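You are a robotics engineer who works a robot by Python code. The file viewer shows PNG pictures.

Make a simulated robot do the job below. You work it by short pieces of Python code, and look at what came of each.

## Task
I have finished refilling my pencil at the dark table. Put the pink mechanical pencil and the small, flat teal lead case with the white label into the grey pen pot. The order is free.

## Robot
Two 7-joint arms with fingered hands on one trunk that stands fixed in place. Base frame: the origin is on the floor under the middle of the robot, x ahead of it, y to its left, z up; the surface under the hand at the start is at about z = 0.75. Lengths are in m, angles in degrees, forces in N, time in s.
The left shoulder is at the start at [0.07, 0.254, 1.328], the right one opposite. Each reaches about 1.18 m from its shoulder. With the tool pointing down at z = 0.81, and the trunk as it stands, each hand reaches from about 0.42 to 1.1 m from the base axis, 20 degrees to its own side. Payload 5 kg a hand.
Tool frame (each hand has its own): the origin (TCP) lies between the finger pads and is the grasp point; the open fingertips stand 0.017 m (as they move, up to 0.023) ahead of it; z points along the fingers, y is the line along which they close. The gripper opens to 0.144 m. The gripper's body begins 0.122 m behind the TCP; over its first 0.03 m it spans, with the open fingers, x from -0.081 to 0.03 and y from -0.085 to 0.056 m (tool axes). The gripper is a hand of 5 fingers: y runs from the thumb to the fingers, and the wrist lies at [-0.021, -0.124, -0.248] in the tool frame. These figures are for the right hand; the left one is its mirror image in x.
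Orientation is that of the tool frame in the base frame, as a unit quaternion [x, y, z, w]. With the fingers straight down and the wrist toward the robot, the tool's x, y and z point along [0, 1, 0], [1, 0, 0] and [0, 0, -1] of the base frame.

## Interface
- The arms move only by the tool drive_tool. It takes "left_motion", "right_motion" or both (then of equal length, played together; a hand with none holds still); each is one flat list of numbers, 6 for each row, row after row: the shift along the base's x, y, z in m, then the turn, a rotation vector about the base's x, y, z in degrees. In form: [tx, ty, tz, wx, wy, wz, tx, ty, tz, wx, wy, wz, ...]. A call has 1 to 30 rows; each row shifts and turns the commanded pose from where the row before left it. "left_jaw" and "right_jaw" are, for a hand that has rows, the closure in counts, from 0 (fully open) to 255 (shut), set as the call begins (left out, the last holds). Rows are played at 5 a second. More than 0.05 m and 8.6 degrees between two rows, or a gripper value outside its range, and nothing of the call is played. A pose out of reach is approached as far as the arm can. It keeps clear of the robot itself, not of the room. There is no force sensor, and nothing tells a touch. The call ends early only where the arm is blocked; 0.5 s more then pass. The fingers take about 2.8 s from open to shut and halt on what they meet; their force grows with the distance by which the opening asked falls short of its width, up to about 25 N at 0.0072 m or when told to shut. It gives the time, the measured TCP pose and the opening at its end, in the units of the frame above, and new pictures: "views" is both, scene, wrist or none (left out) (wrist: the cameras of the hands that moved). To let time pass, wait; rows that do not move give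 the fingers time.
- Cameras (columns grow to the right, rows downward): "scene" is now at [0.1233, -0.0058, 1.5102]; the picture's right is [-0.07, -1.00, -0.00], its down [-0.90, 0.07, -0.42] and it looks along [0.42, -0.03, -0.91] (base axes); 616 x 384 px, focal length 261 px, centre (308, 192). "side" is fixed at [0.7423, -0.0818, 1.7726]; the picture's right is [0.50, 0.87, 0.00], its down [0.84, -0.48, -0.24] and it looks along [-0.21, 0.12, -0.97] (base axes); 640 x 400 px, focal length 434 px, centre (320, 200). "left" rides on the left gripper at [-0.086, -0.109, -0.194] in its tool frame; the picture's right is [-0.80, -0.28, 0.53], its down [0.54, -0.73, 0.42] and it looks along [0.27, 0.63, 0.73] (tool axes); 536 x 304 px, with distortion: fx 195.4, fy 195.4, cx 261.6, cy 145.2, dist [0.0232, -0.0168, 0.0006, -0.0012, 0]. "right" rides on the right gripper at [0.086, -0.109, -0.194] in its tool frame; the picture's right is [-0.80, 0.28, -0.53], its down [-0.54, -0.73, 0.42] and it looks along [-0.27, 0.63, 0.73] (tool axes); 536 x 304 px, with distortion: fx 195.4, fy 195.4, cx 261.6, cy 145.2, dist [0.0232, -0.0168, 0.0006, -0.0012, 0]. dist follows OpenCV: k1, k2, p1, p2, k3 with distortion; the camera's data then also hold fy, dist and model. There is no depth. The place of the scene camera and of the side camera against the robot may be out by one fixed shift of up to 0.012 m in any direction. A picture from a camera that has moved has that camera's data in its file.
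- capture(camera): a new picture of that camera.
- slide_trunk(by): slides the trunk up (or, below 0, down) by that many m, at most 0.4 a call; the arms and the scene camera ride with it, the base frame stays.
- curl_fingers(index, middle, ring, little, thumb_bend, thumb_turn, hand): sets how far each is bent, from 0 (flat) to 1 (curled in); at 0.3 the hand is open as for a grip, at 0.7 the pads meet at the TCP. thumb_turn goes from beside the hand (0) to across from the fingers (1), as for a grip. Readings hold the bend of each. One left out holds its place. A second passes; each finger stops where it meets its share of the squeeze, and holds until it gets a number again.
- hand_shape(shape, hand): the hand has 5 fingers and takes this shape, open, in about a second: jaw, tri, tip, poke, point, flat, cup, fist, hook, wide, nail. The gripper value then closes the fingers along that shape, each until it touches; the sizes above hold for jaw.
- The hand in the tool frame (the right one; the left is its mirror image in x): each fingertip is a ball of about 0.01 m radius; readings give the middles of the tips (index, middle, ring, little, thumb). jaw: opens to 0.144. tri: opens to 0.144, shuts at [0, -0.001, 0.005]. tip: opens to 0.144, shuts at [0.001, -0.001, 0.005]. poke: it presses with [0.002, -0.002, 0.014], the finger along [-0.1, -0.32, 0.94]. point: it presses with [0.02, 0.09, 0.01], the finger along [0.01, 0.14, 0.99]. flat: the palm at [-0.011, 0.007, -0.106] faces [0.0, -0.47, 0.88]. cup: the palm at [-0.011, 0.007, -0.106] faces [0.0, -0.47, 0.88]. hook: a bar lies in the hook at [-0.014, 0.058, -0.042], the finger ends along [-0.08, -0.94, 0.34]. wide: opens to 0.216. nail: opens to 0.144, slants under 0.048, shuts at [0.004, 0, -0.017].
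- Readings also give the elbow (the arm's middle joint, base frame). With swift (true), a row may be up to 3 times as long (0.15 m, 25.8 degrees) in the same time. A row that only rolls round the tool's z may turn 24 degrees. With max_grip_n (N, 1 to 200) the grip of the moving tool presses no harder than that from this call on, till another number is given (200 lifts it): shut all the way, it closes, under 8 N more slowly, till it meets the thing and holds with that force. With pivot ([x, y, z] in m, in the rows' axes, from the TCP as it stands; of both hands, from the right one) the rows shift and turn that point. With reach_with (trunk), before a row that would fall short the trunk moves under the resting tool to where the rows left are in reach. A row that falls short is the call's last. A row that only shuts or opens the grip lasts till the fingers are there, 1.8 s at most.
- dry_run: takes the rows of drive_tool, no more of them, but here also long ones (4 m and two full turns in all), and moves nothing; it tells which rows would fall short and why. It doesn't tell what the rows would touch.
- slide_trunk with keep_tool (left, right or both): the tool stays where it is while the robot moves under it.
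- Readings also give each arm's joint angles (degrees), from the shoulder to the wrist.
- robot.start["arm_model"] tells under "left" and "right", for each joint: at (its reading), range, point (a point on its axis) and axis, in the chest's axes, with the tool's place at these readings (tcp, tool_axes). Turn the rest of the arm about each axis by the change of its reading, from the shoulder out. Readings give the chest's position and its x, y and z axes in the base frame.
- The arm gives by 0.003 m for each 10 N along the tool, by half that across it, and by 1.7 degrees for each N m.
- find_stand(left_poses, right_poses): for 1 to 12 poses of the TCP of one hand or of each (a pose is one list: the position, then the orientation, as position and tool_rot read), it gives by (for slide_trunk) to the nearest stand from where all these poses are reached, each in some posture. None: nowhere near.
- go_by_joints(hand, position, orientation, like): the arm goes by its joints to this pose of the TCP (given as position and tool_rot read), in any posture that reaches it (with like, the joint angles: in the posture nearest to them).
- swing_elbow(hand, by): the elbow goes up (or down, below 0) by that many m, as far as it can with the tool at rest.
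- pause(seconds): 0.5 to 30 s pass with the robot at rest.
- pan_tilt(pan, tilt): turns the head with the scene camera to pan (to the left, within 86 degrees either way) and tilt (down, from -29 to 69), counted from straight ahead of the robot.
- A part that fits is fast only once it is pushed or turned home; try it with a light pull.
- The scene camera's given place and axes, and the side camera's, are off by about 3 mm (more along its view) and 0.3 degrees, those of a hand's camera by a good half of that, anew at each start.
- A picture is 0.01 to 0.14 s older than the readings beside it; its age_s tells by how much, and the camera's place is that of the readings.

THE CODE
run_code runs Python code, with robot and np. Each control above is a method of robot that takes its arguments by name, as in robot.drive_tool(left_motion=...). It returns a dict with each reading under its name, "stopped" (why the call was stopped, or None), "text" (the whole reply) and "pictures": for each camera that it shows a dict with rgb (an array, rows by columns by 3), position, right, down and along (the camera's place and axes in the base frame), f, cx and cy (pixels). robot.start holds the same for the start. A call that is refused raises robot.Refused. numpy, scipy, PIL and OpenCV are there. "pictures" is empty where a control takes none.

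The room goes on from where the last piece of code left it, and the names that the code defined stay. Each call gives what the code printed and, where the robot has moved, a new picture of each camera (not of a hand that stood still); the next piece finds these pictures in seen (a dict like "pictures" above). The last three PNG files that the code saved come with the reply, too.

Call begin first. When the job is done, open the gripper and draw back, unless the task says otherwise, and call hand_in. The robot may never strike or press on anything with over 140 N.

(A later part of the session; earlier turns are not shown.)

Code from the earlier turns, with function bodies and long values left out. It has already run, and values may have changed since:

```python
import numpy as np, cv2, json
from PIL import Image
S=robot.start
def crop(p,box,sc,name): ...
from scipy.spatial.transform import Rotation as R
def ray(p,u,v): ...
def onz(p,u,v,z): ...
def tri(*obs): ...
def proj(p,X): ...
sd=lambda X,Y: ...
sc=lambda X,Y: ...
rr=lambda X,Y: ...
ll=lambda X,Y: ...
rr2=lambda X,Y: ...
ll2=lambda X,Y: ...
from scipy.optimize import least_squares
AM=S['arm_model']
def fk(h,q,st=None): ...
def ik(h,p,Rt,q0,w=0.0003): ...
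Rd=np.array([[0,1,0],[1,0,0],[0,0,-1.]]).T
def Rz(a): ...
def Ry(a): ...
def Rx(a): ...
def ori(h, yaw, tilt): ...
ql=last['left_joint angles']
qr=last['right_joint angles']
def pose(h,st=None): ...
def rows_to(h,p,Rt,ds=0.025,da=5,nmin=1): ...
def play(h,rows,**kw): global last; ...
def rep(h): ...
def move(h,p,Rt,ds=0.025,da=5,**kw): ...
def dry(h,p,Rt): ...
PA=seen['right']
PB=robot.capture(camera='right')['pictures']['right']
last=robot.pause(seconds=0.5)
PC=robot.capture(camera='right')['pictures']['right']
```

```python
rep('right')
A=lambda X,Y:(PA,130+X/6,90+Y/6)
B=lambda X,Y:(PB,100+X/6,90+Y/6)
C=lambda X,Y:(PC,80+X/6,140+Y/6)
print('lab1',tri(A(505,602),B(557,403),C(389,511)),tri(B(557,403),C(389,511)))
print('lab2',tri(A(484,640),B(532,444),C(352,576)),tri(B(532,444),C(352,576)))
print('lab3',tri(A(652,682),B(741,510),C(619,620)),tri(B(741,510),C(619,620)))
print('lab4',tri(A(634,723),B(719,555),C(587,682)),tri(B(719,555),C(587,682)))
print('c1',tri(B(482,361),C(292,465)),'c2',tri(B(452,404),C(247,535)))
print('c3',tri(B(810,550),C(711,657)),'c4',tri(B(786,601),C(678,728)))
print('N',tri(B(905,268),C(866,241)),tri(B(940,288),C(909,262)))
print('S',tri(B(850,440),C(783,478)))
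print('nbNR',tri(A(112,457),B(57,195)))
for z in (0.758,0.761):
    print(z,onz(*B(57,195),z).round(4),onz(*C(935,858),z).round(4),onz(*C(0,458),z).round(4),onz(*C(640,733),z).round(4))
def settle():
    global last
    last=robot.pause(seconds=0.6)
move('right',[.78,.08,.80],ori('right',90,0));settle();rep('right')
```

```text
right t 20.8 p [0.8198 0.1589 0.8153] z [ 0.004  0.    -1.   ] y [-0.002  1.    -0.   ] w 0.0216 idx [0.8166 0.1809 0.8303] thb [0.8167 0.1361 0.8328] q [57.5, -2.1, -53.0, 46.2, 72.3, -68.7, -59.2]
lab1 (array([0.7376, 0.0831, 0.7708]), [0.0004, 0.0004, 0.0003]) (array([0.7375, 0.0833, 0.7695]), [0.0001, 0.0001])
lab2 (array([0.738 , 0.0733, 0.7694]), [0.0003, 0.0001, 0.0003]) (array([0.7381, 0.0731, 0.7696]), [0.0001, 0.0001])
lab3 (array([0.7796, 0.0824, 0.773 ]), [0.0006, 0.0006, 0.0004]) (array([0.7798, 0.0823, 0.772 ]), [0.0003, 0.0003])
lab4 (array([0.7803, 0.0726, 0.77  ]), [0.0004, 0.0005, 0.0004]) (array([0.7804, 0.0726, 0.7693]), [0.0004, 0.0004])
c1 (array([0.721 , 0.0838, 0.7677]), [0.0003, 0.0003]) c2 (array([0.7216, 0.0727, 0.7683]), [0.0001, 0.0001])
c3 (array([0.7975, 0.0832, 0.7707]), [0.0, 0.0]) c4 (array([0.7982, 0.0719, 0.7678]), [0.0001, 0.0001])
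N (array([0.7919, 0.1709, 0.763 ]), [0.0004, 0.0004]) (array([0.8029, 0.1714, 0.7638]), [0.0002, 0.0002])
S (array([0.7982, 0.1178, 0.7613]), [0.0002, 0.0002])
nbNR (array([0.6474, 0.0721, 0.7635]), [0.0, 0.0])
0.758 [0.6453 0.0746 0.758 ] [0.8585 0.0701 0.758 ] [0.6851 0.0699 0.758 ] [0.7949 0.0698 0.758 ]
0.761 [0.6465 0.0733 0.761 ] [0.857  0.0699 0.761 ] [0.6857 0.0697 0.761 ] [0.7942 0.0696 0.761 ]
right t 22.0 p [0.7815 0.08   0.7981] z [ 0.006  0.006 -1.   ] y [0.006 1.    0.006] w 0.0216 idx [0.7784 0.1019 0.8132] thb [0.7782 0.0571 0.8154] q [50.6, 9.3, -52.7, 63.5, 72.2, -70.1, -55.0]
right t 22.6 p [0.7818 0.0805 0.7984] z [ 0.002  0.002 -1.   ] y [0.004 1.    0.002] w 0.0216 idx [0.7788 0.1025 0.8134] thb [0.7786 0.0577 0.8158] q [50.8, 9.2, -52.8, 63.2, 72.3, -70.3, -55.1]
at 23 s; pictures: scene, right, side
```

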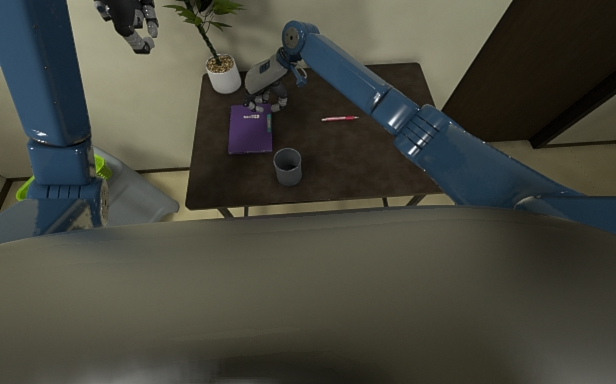

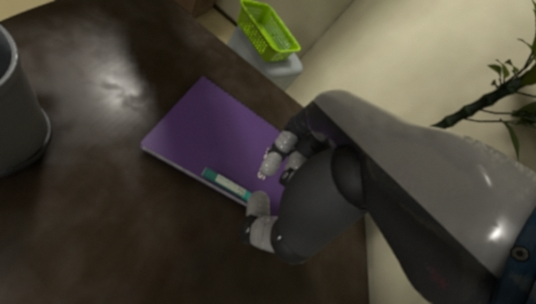

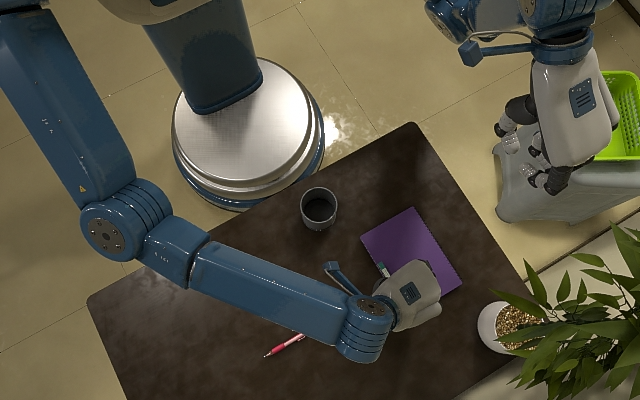

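```python
from PIL import ImageDraw
def mark(p,box,sc,name,pts=(),rad=None):
    im=Image.fromarray(np.asarray(p['rgb']).astype(np.uint8)).crop(box)
    im=im.resize((im.width*sc,im.height*sc),Image.BICUBIC);d=ImageDraw.Draw(im)
    for i,X in enumerate(pts):
        u,v=proj(p,np.array(X,float))[0];x,y=(u-box[0])*sc,(v-box[1])*sc
        d.ellipse([x-3,y-3,x+3,y+3],fill='red')
        if rad and rad[i]:
            rr_=rad[i]*p['f']/((np.array(X)-p['position'])@np.array(p['along']))*sc
            d.ellipse([x-rr_,y-rr_,x+rr_,y+rr_],outline='yellow')
    im.save(name)
def tips(h):
    p,Rm=pose(h);f=np.array(last[h+'_fingertips']);return p+Rm@f[0],p+Rm@f[4]
def cap(c): return robot.capture(camera=c)['pictures'][c]
CASE=[[.721,.0838,.769],[.7216,.0727,.769],[.7975,.0832,.769],[.798,.072,.769]]
p=cap('right')
mark(p,(180,120,320,250),8,'a.png',list(tips('right'))+CASE,[.01,.01,0,0,0,0])
```

```text
at 23 s; pictures: a.png
```

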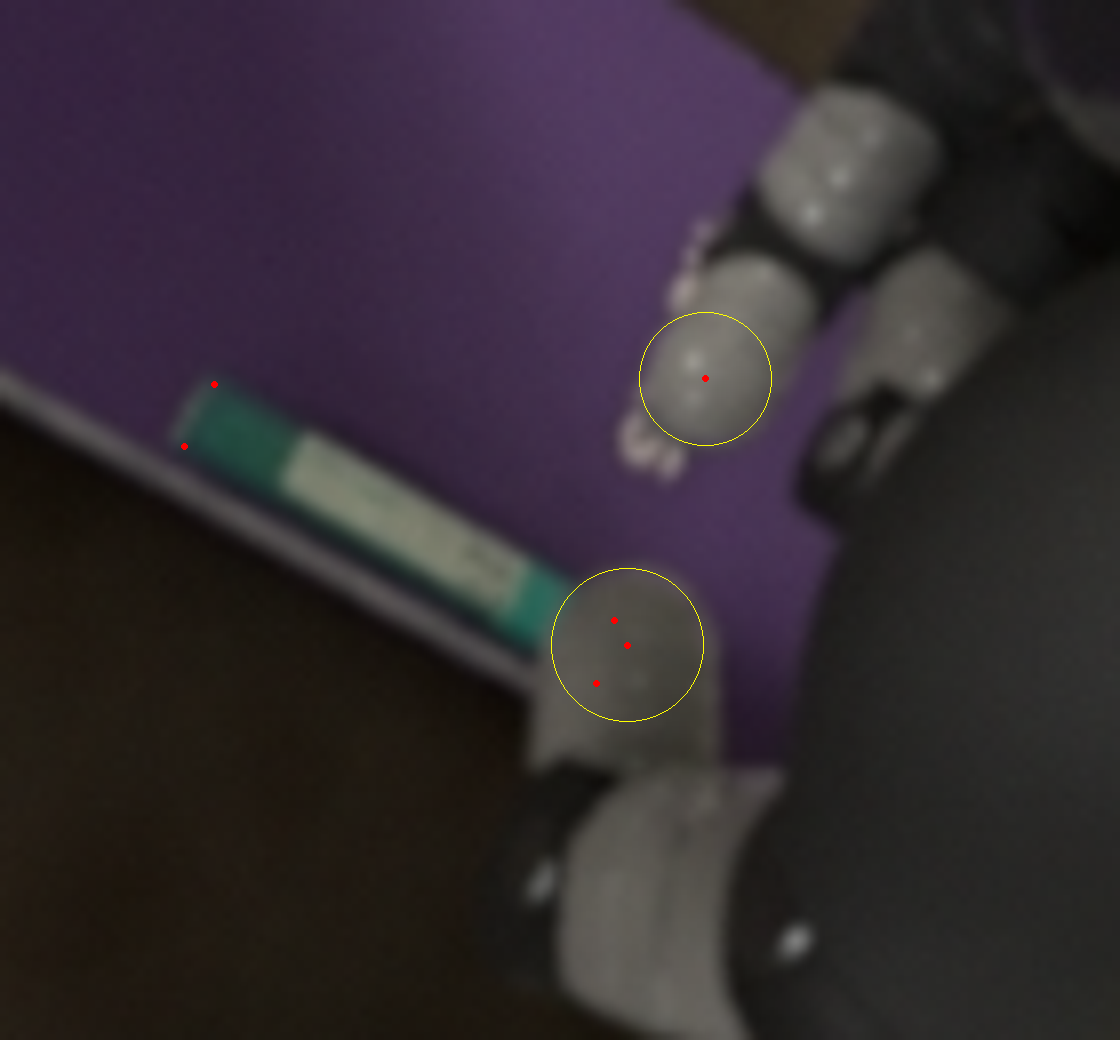

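```python
move('right',[.781,.0785,.772],ori('right',90,0),ds=0.008);settle();rep('right')
p,_=pose('right')
play('right',[[.781-p[0],.0785-p[1],-0.004,0,0,0]]);settle();rep('right')
for i in range(3):
    play('right',[[0,0,-0.002,0,0,0]]);settle();rep('right');print(last['right_fingertips'][0],last['right_fingertips'][4])
p=cap('right')
mark(p,(180,120,320,250),8,'a.png',list(tips('right'))+CASE,[.01,.01,0,0,0,0])
```

```text
right t 23.8 p [0.7793 0.0791 0.7711] z [ 0.002  0.002 -1.   ] y [0.004 1.    0.002] w 0.0216 idx [0.7763 0.1011 0.7861] thb [0.7761 0.0563 0.7885] q [49.5, 8.5, -52.9, 60.8, 72.0, -68.7, -57.4]
right t 24.4 p [0.7795 0.0791 0.7713] z [ 0.002  0.002 -1.   ] y [0.004 1.    0.002] w 0.0216 idx [0.7765 0.1011 0.7863] thb [0.7763 0.0563 0.7887] q [49.6, 8.5, -52.9, 60.8, 72.0, -68.7, -57.4]
right t 25.6 p [0.7813 0.079  0.7675] z [ 0.002  0.002 -1.   ] y [0.004 1.    0.002] w 0.0216 idx [0.7783 0.101  0.7825] thb [0.7781 0.0562 0.7849] q [49.6, 8.3, -52.8, 59.9, 72.1, -68.5, -58.0]
right t 26.8 p [0.7814 0.0778 0.7653] z [ 0.002  0.002 -1.   ] y [0.004 1.    0.002] w 0.0216 idx [0.7784 0.0998 0.7803] thb [0.7782 0.055  0.7827] q [49.5, 8.2, -52.8, 59.7, 72.1, -68.3, -58.3]
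[0.0031, 0.022, -0.015] [0.0031, -0.0228, -0.0175]
right t 28.0 p [0.782  0.0773 0.7633] z [ 0.002  0.002 -1.   ] y [0.004 1.    0.002] w 0.0216 idx [0.779  0.0993 0.7783] thb [0.7788 0.0545 0.7807] q [49.4, 8.1, -52.8, 59.4, 72.1, -68.2, -58.5]
[0.0031, 0.022, -0.015] [0.0031, -0.0228, -0.0175]
right t 29.0 p [0.7831 0.0785 0.7626] z [ 0.002  0.002 -1.   ] y [0.004 1.    0.002] w 0.0216 idx [0.7801 0.1005 0.7776] thb [0.7799 0.0557 0.78  ] q [49.4, 8.0, -52.8, 59.2, 72.1, -68.1, -58.6]
[0.0031, 0.022, -0.015] [0.0031, -0.0228, -0.0175]
at 29 s; pictures: scene, right, side, a.png
```

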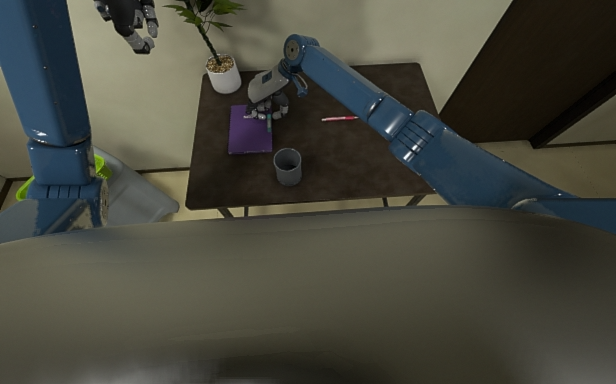

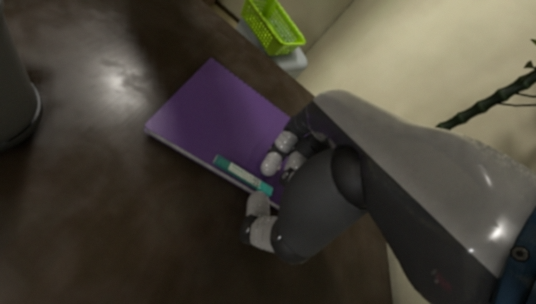

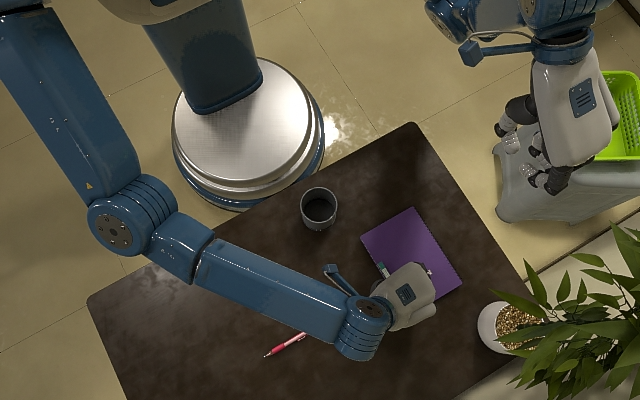

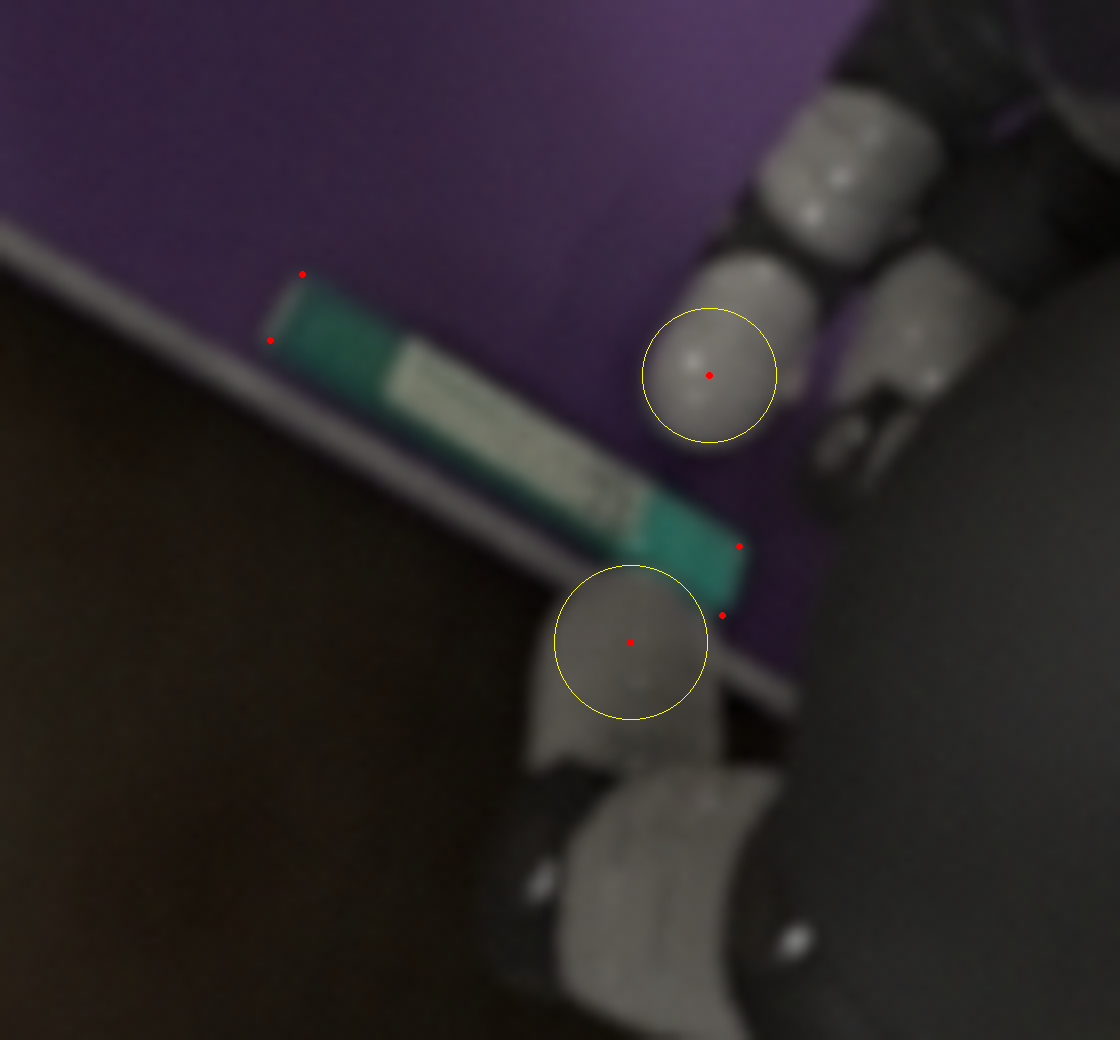

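```python
def rep2(h):
    rep(h);print('   fk',fk(h,last[h+'_joint angles'])[0][-1].round(4),last[h+'_fingertips'][0],last[h+'_fingertips'][4],last[h+'_bend'],last['chest position'])
rep2('right')
for i in range(4):
    play('right',[[0,0,-0.0015,0,0,0]]);settle();rep2('right')
p=cap('right')
mark(p,(180,120,320,250),8,'a.png',list(tips('right'))+CASE,[.01,.01,0,0,0,0])
```

```text
right t 29.0 p [0.7831 0.0785 0.7626] z [ 0.002  0.002 -1.   ] y [0.004 1.    0.002] w 0.0216 idx [0.7801 0.1005 0.7776] thb [0.7799 0.0557 0.78  ] q [49.4, 8.0, -52.8, 59.2, 72.1, -68.1, -58.6]
   fk [0.7781 0.08   0.7652] [0.0031, 0.022, -0.015] [0.0031, -0.0228, -0.0175] [0.72, 0.93, 0.95, 0.96, 0.48, 1.0] [0.0075, 0.0023, 1.3271]
right t 30.1 p [0.7826 0.0782 0.7597] z [ 0.002  0.002 -1.   ] y [0.004 1.    0.002] w 0.0216 idx [0.7796 0.1002 0.7747] thb [0.7794 0.0554 0.7771] q [49.3, 8.0, -52.8, 59.0, 72.1, -68.0, -58.8]
   fk [0.778  0.0789 0.7627] [0.0031, 0.022, -0.015] [0.0031, -0.0228, -0.0175] [0.72, 0.93, 0.95, 0.96, 0.48, 1.0] [0.0075, 0.0023, 1.3271]
right t 31.2 p [0.7817 0.0782 0.7578] z [ 0.002  0.002 -1.   ] y [0.004 1.    0.002] w 0.0216 idx [0.7787 0.1002 0.7728] thb [0.7785 0.0554 0.7752] q [49.3, 7.9, -52.8, 58.8, 72.1, -67.9, -59.0]
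   fk [0.7784 0.0794 0.7619] [0.0031, 0.022, -0.015] [0.0031, -0.0228, -0.0175] [0.72, 0.93, 0.95, 0.96, 0.48, 1.0] [0.0075, 0.0023, 1.3271]
right t 32.5 p [0.782  0.0786 0.757 ] z [ 0.002  0.004 -1.   ] y [0.004 1.    0.004] w 0.0247 idx [0.7783 0.1004 0.7724] thb [0.779  0.0543 0.7746] q [49.2, 7.9, -52.8, 58.7, 72.1, -67.8, -59.1]
   fk [0.7781 0.079  0.7602] [0.0038, 0.0218, -0.0153] [0.0029, -0.0242, -0.0177] [0.72, 0.93, 0.95, 0.96, 0.48, 1.0] [0.0074, 0.0023, 1.3271]
right t 33.7 p [0.7819 0.0791 0.7571] z [ 0.     0.006 -1.   ] y [0.004 1.    0.006] w 0.0243 idx [0.7793 0.101  0.7728] thb [0.7789 0.0548 0.7747] q [49.2, 7.8, -52.7, 58.5, 72.3, -67.8, -59.3]
   fk [0.7773 0.0792 0.7615] [0.0027, 0.022, -0.0156] [0.0029, -0.0242, -0.0177] [0.72, 0.93, 0.95, 0.96, 0.48, 1.0] [0.0064, 0.0015, 1.3281]
at 34 s; pictures: scene, right, side, a.png
```

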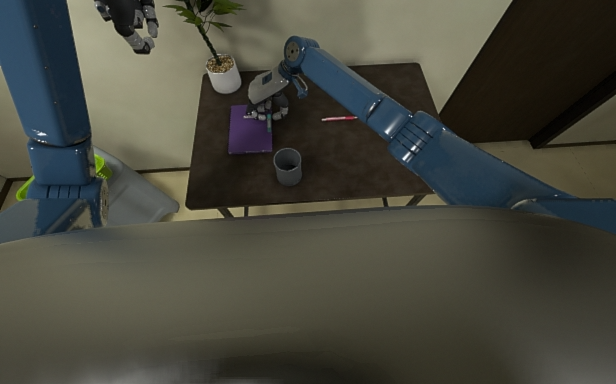

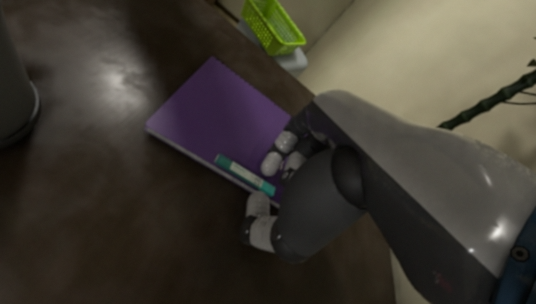

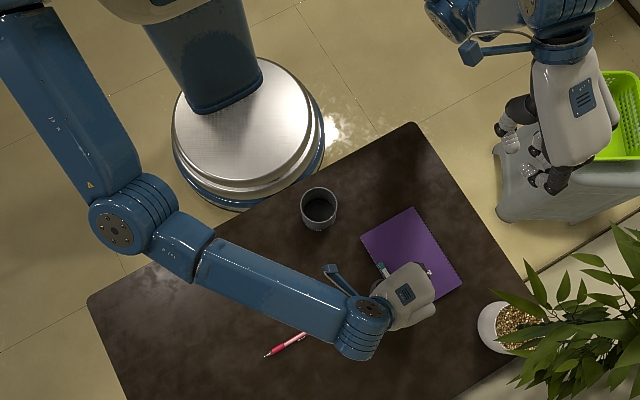

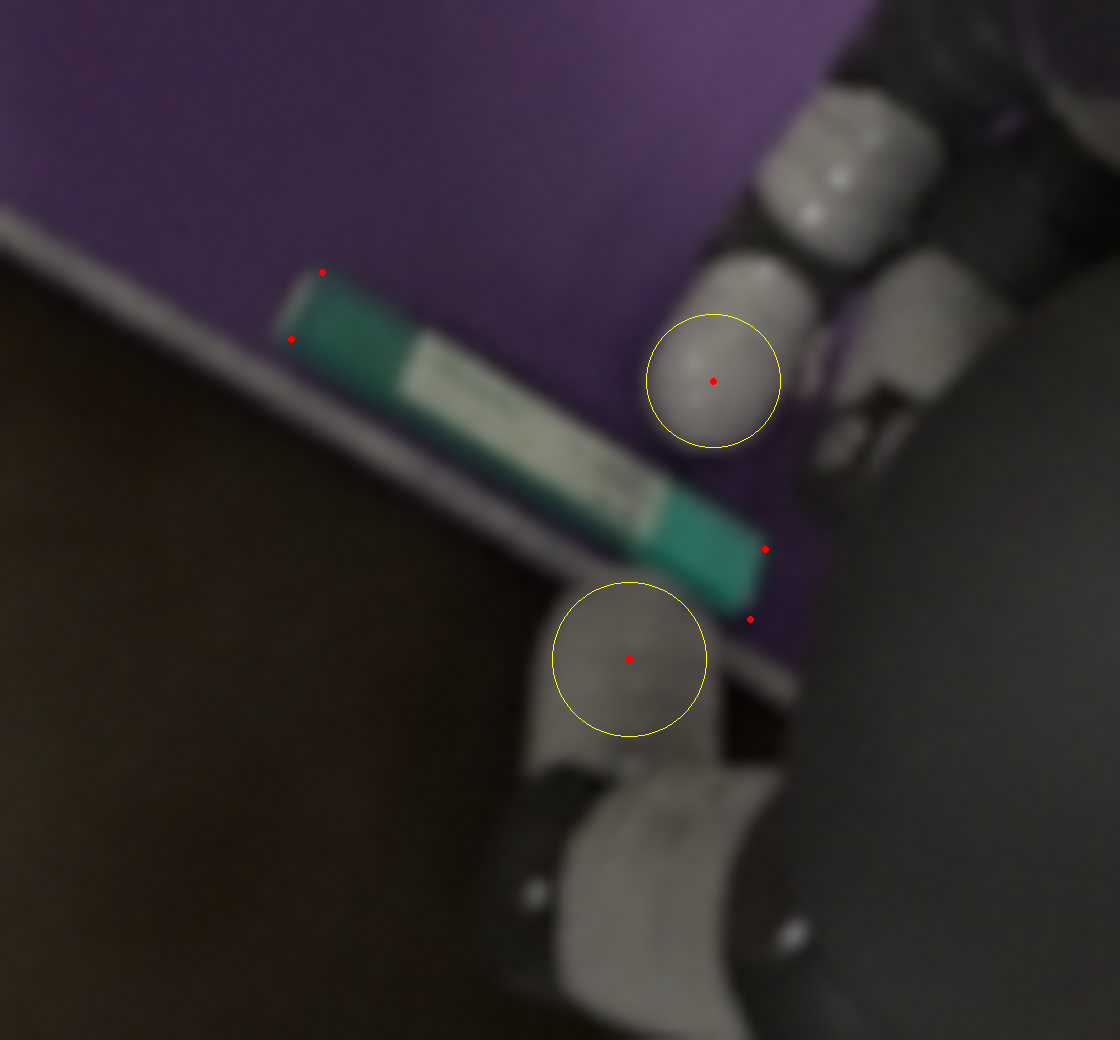

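```python
play('right',[[0,0,0.0008,0,0,0]])
play('right',[[0]*6]*8,jaw=255,max_grip_n=5);settle();rep2('right')
p=cap('right')
mark(p,(180,120,320,250),8,'a.png',list(tips('right'))+CASE,[.01,.01,0,0,0,0])
```

```text
right t 37.6 p [0.7811 0.0781 0.7569] z [-0.002  0.002 -1.   ] y [0.    1.    0.002] w 0.006 idx [0.7759 0.0901 0.7727] thb [0.7777 0.0629 0.7755] q [49.3, 7.6, -52.8, 58.2, 72.3, -68.1, -59.5]
   fk [0.7764 0.0799 0.7605] [0.0052, 0.012, -0.0158] [0.0034, -0.0152, -0.0186] [0.74, 1.0, 1.0, 1.0, 0.53, 1.0] [0.0067, 0.0016, 1.3281]
at 38 s; pictures: scene, right, side, a.png
```

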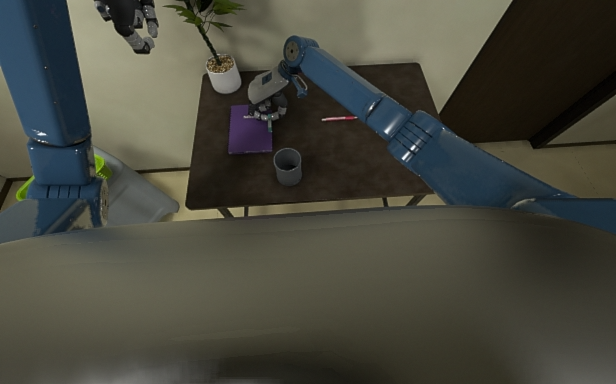

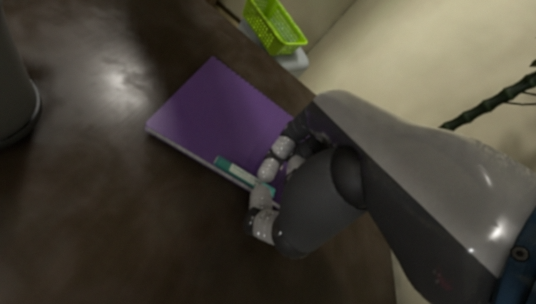

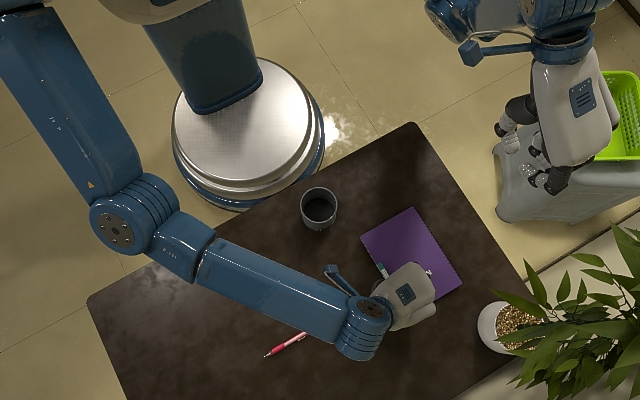

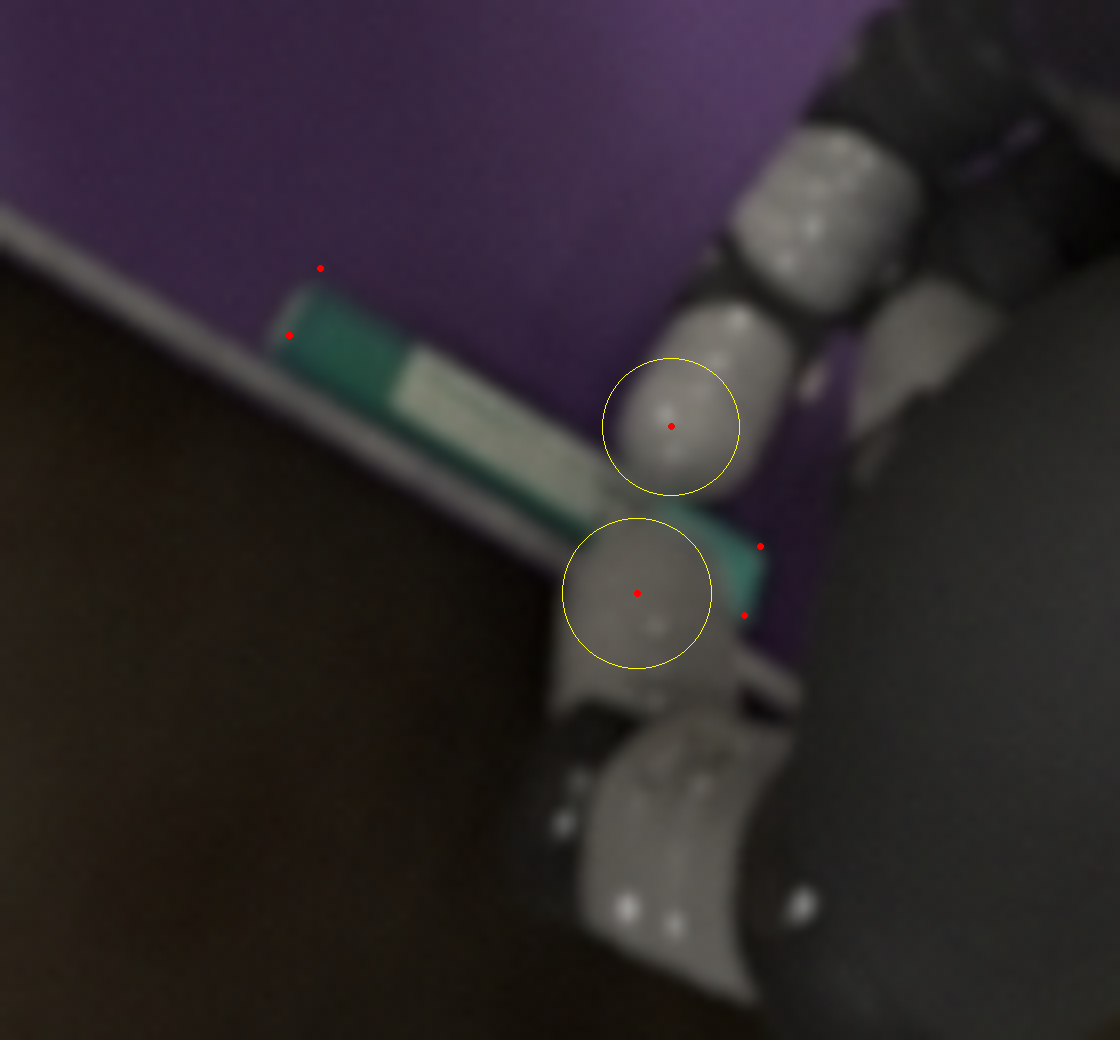

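```python
play('right',[[0,0,0.004,0,0,0]]*2+[[0,0,0.008,0,0,0]]);settle();rep2('right')
p=cap('right')
mark(p,(180,120,320,250),8,'a.png',list(tips('right'))+CASE,[.01,.01,0,0,0,0])
```

```text
right t 39.3 p [0.7817 0.0791 0.771 ] z [ 0.     0.002 -1.   ] y [0.    1.    0.002] w 0.0053 idx [0.7765 0.0901 0.7871] thb [0.7783 0.0639 0.7896] q [49.6, 8.3, -52.6, 60.3, 72.1, -69.1, -57.9]
   fk [0.7764 0.0783 0.7752] [0.0052, 0.011, -0.0161] [0.0034, -0.0152, -0.0186] [0.74, 1.0, 1.0, 1.0, 0.53, 1.0] [0.0077, 0.0011, 1.3282]
at 39 s; pictures: scene, right, side, a.png
```

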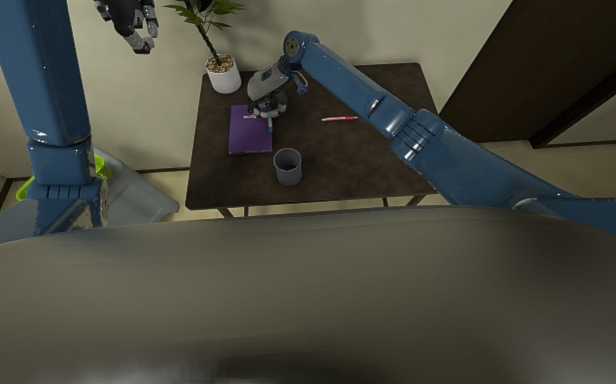

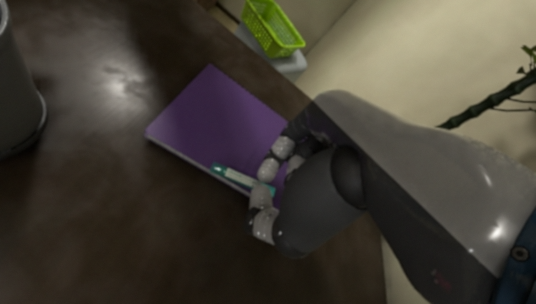

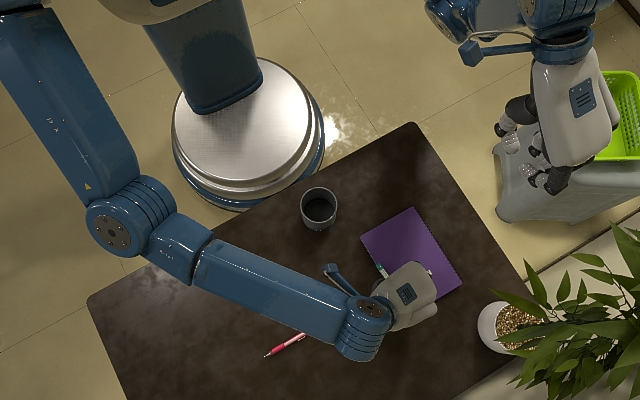

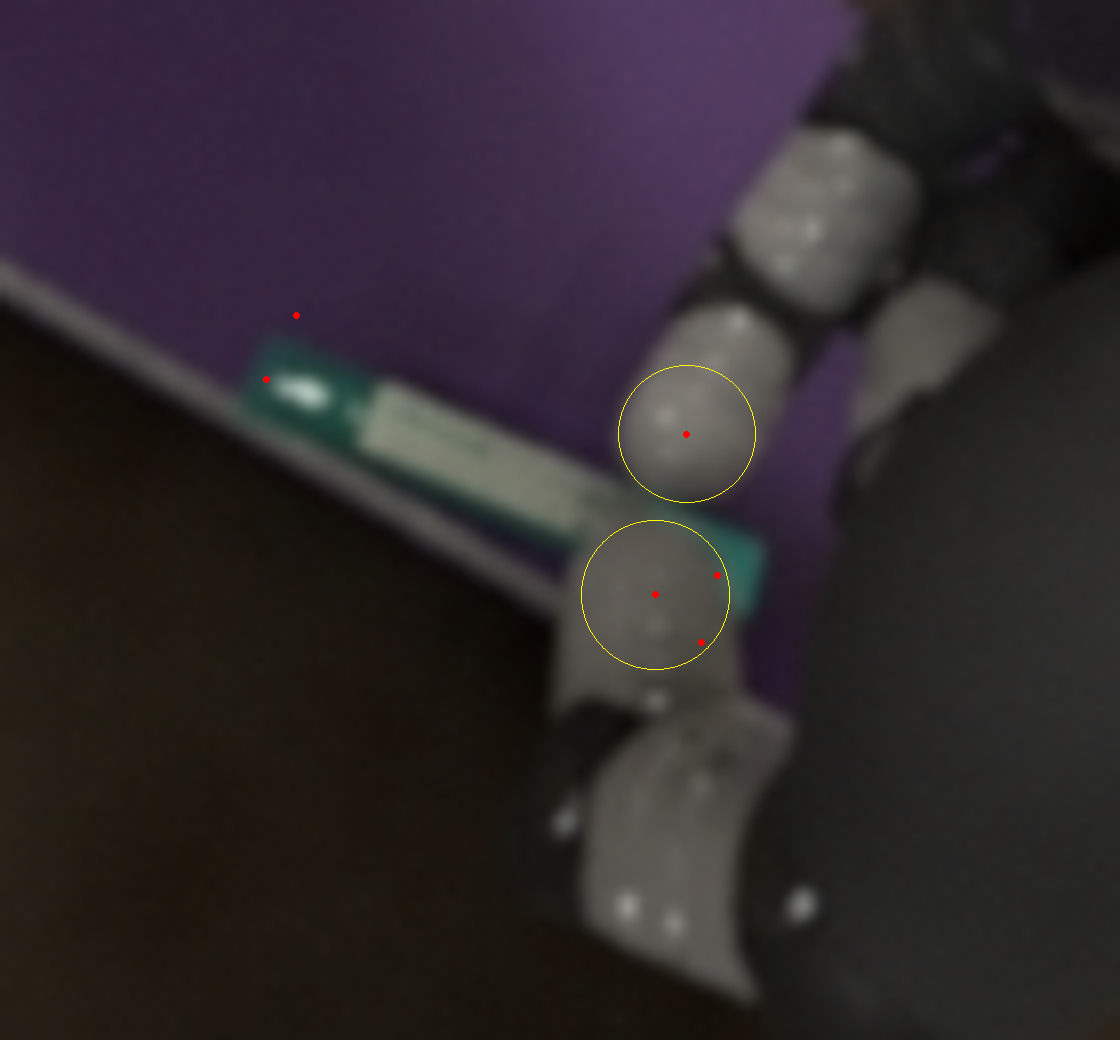

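```python
p1=p
for z in (0.769,0.775,0.783): print(z,onz(p1,180+272/8,120+338/8,z).round(4),onz(p1,180+240/8,120+405/8,z).round(4))
play('right',[[-0.001,0.003,0.004,0,0,0]]*3);settle();rep2('right')
p=cap('right')
mark(p,(180,120,320,250),8,'a.png',list(tips('right')),[.01,.01,0,0,0,0])
crop(cap('scene'),(230,80,310,160),10,'b.png')
crop(cap('left'),(356,100,476,220),8,'c.png')
```

```text
0.769 [0.7195 0.0787 0.769 ] [0.7202 0.0675 0.769 ]
0.775 [0.7187 0.0754 0.775 ] [0.7193 0.0645 0.775 ]
0.783 [0.7176 0.0709 0.783 ] [0.7182 0.0605 0.783 ]
right t 41.0 p [0.7785 0.087  0.7846] z [ 0.     0.002 -1.   ] y [0.    1.    0.002] w 0.0045 idx [0.7733 0.098  0.8007] thb [0.7751 0.0718 0.8032] q [50.0, 8.1, -52.7, 61.7, 71.6, -69.7, -56.1]
   fk [0.774  0.0871 0.7881] [0.0052, 0.011, -0.0161] [0.0034, -0.0152, -0.0186] [0.74, 1.0, 1.0, 1.0, 0.54, 1.0] [0.0077, 0.0011, 1.3282]
at 41 s; pictures: scene, right, side, a.png, b.png, c.png
```

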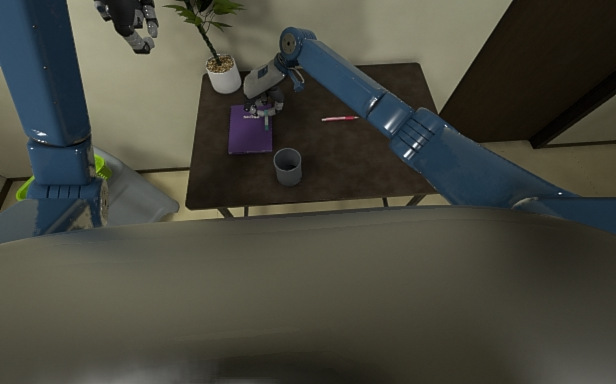

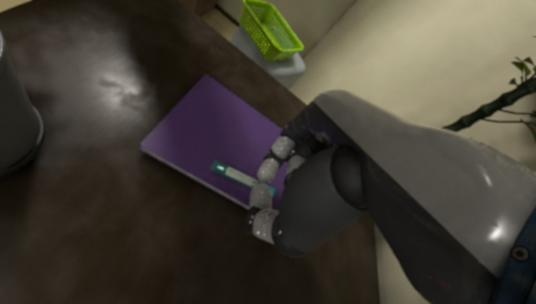

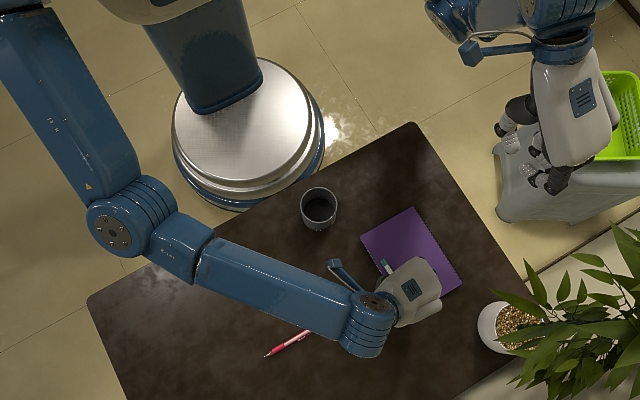

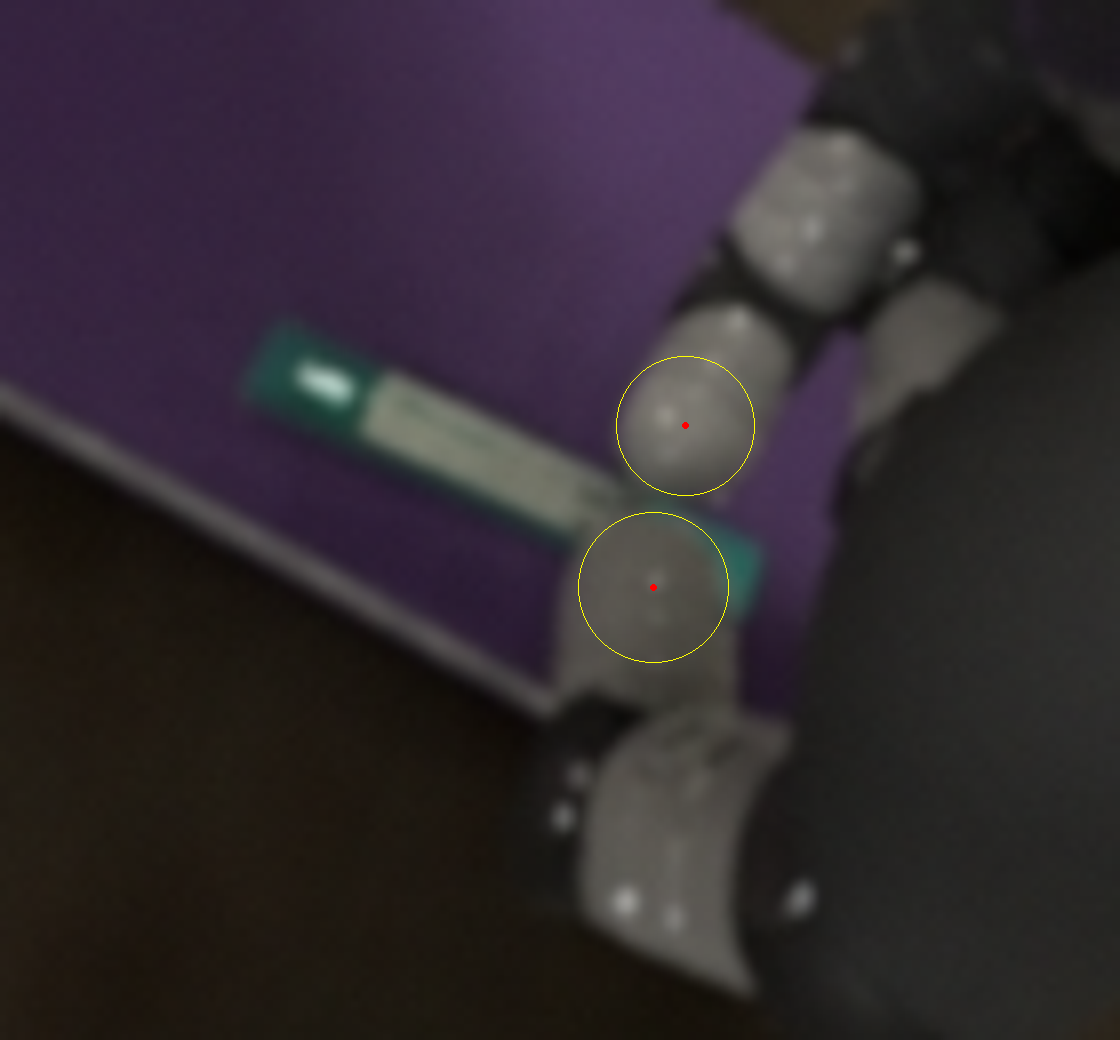

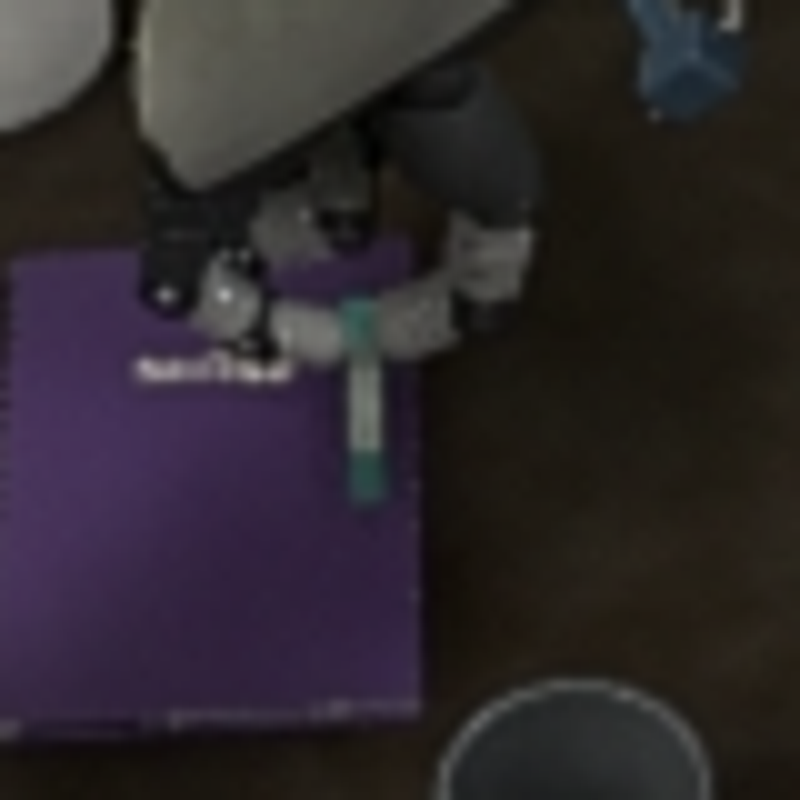

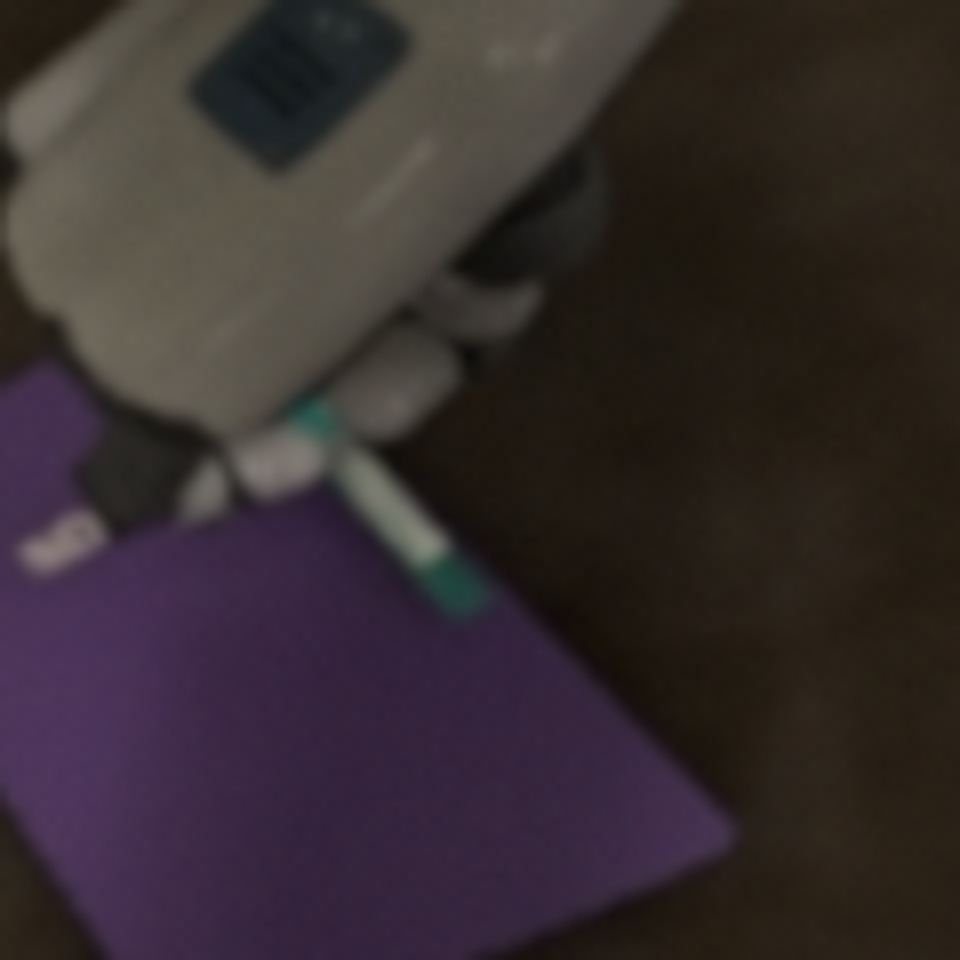

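```python
pr=cap('right');pl=cap('left');ps=cap('scene')
near=tri((pr,180+263/8,120+358/8),(pl,356+472/8,100+608/8));far=tri((pr,180+752/8,120+580/8),(pl,356+305/8,100+408/8))
print(near,far)
p,Rm=pose('right')
print('tool',Rm.T@(near[0]-p),Rm.T@(far[0]-p))
qr=last['right_joint angles']
for t in (45,60,75):
  for y in (60,75,90,110):
    print(t,y,ik('right',np.array([.546,.018,.88]),ori('right',y,t),qr))
```

```text
(array([0.7187, 0.0857, 0.7763]), [0.0002, 0.0002]) (array([0.7881, 0.0846, 0.7964]), [0.0044, 0.0044])
tool [ 0.0598     -0.0013166   0.00829738] [-0.0096     -0.0023764  -0.01180478]
45 60 (array([ 12.,  18., -56., 130., -18., -80., -16.]), 0.0, array([ 0.18, -0.37,  0.89]), array([ 0.34, -0.01,  1.07]))
45 75 (array([  7.,  21., -48., 132.,  -3., -69., -33.]), 0.0, array([ 0.15, -0.39,  0.89]), array([ 0.36, -0.06,  1.07]))
45 90 (array([ 10.,  28., -46., 132.,  17., -61., -45.]), 0.0, array([ 0.17, -0.45,  0.91]), array([ 0.39, -0.11,  1.07]))
45 110 (array([ 21.,  38., -50., 128.,  45., -50., -63.]), 0.0, array([ 0.23, -0.52,  0.98]), array([ 0.44, -0.15,  1.07]))
60 60 (array([ 14.,  20., -67., 127., -36., -77., -11.]), 0.0, array([ 0.19, -0.39,  0.9 ]), array([0.31, 0.01, 1.02]))
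60 75 (array([ -5.,  16., -45., 131., -20., -54., -43.]), 0.0, array([ 0.05, -0.36,  0.87]), array([ 0.32, -0.05,  1.02]))
60 90 (array([ -4.,  23., -40., 132.,   5., -47., -60.]), 0.0, array([ 0.07, -0.41,  0.89]), array([ 0.34, -0.11,  1.02]))
60 110 (array([ 10.,  39., -48., 129.,  37., -36., -74.]), 0.0, array([ 0.16, -0.53,  0.96]), array([ 0.4 , -0.17,  1.02]))
75 60 (array([ 23.,  23., -83., 121., -50., -82.,  -3.]), 0.0, array([ 0.25, -0.4 ,  0.92]), array([0.28, 0.03, 0.96]))
75 75 (array([-27.,  -4., -28., 126., -10., -25., -87.]), 0.0, array([-0.11, -0.2 ,  0.9 ]), array([ 0.29, -0.04,  0.96]))
75 90 (array([-17.,  15., -33., 128.,   7., -27., -84.]), 0.0, array([-0.03, -0.36,  0.88]), array([ 0.31, -0.11,  0.96]))
75 110 (array([  3.,  39., -47., 126.,  34., -18., -86.]), 0.0, array([ 0.11, -0.53,  0.95]), array([ 0.37, -0.18,  0.96]))
at 41 s; pictures: none, as the robot has not moved
```

```python
play('right',[[0,0,0.008,0,0,0]]*4)
move('right',[.74,.08,.93],ori('right',90,20),ds=0.012,da=2.5);settle();rep('right')
dry('right',[.565,.02,.93],ori('right',85,60))
mark(cap('right'),(180,120,320,250),6,'a.png')
```

```text
right t 44.9 p [0.7401 0.0807 0.9295] z [ 0.341 -0.004 -0.94 ] y [ 0.001  1.    -0.004] w 0.0045 idx [0.7297 0.0918 0.9428] thb [0.7306 0.0656 0.9459] q [49.3, 19.2, -54.1, 96.7, 56.8, -68.8, -38.8]
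right t 45.5 p [0.7403 0.0806 0.9294] z [ 0.341 -0.002 -0.94 ] y [ 0.     1.    -0.002] w 0.0045 idx [0.7299 0.0916 0.9427] thb [0.7308 0.0654 0.9458] q [49.3, 19.1, -54.1, 96.6, 56.9, -68.9, -38.8]
every row is in reach
right fingertips at the last pose, as now bent (base frame): [[0.549, 0.033, 0.933], [0.5, 0.022, 0.98], [0.503, 0.019, 1.006], [0.504, 0.017, 1.024], [0.546, 0.007, 0.936]]
at 45 s; pictures: scene, right, side, a.png
```

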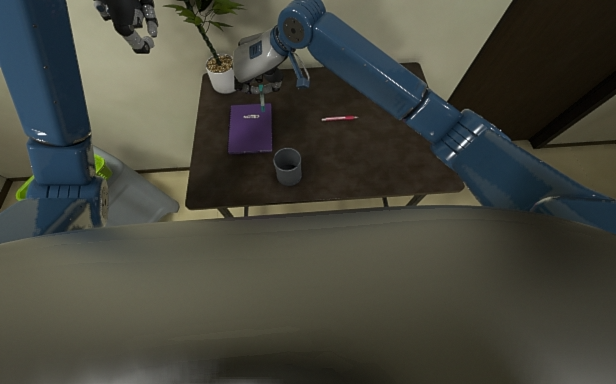

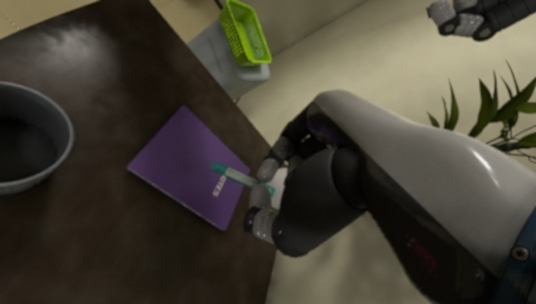

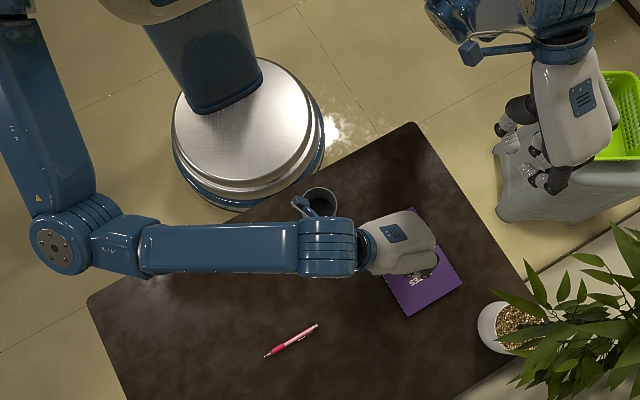

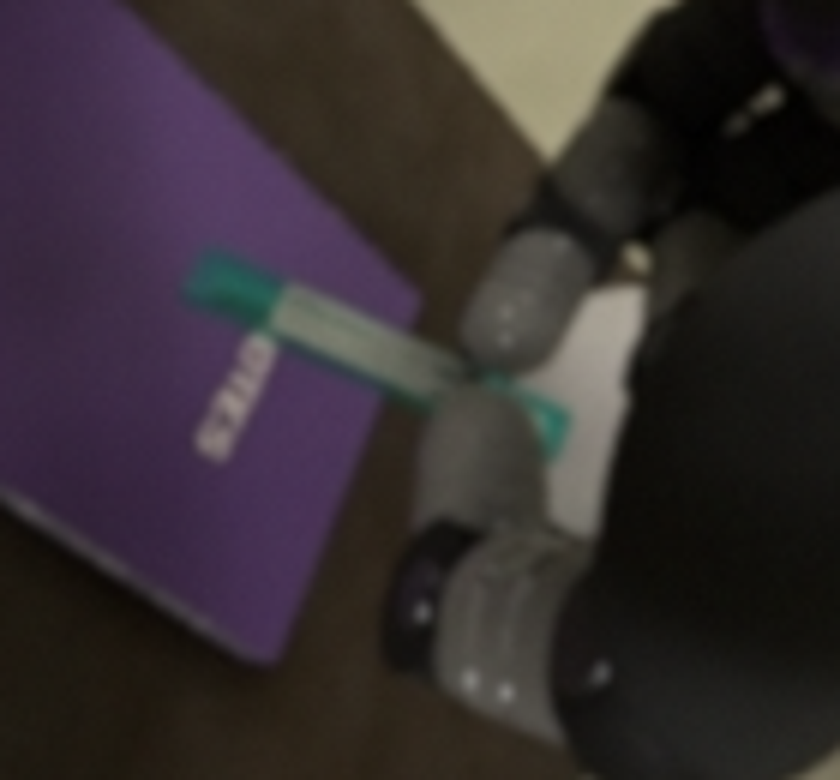

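```python
PD=seen['right']
move('right',[.565,.02,.93],ori('right',85,60),ds=0.012,da=2.5);settle();rep('right')
POT=np.array([.546,.018,.847])
ring=lambda c,r=.04:[c+r*np.array([np.cos(a),np.sin(a),0]) for a in np.linspace(0,2*np.pi,16,endpoint=False)]
pr=cap('right');pl=cap('left')
mark(pr,(100,120,320,304),5,'a.png',ring(POT))
mark(PD,(0,60,120,220),6,'b.png',ring(POT))
mark(pl,(406,150,536,304),6,'c.png',ring(POT))
```

```text
right t 49.3 p [0.5637 0.0218 0.9279] z [ 0.862 -0.076 -0.501] y [ 0.088  0.996 -0.   ] w 0.0045 idx [0.5482 0.0342 0.9315] thb [0.5446 0.0082 0.9343] q [19.9, 33.0, -62.1, 135.0, -8.5, -58.8, -26.0]
right t 49.9 p [0.5634 0.0215 0.9282] z [ 0.862 -0.079 -0.501] y [ 0.09   0.996 -0.001] w 0.0045 idx [0.5479 0.034  0.9317] thb [0.5443 0.008  0.9346] q [20.0, 33.0, -62.0, 135.0, -8.5, -58.8, -26.0]
at 50 s; pictures: scene, right, side, a.png, b.png, c.png
```

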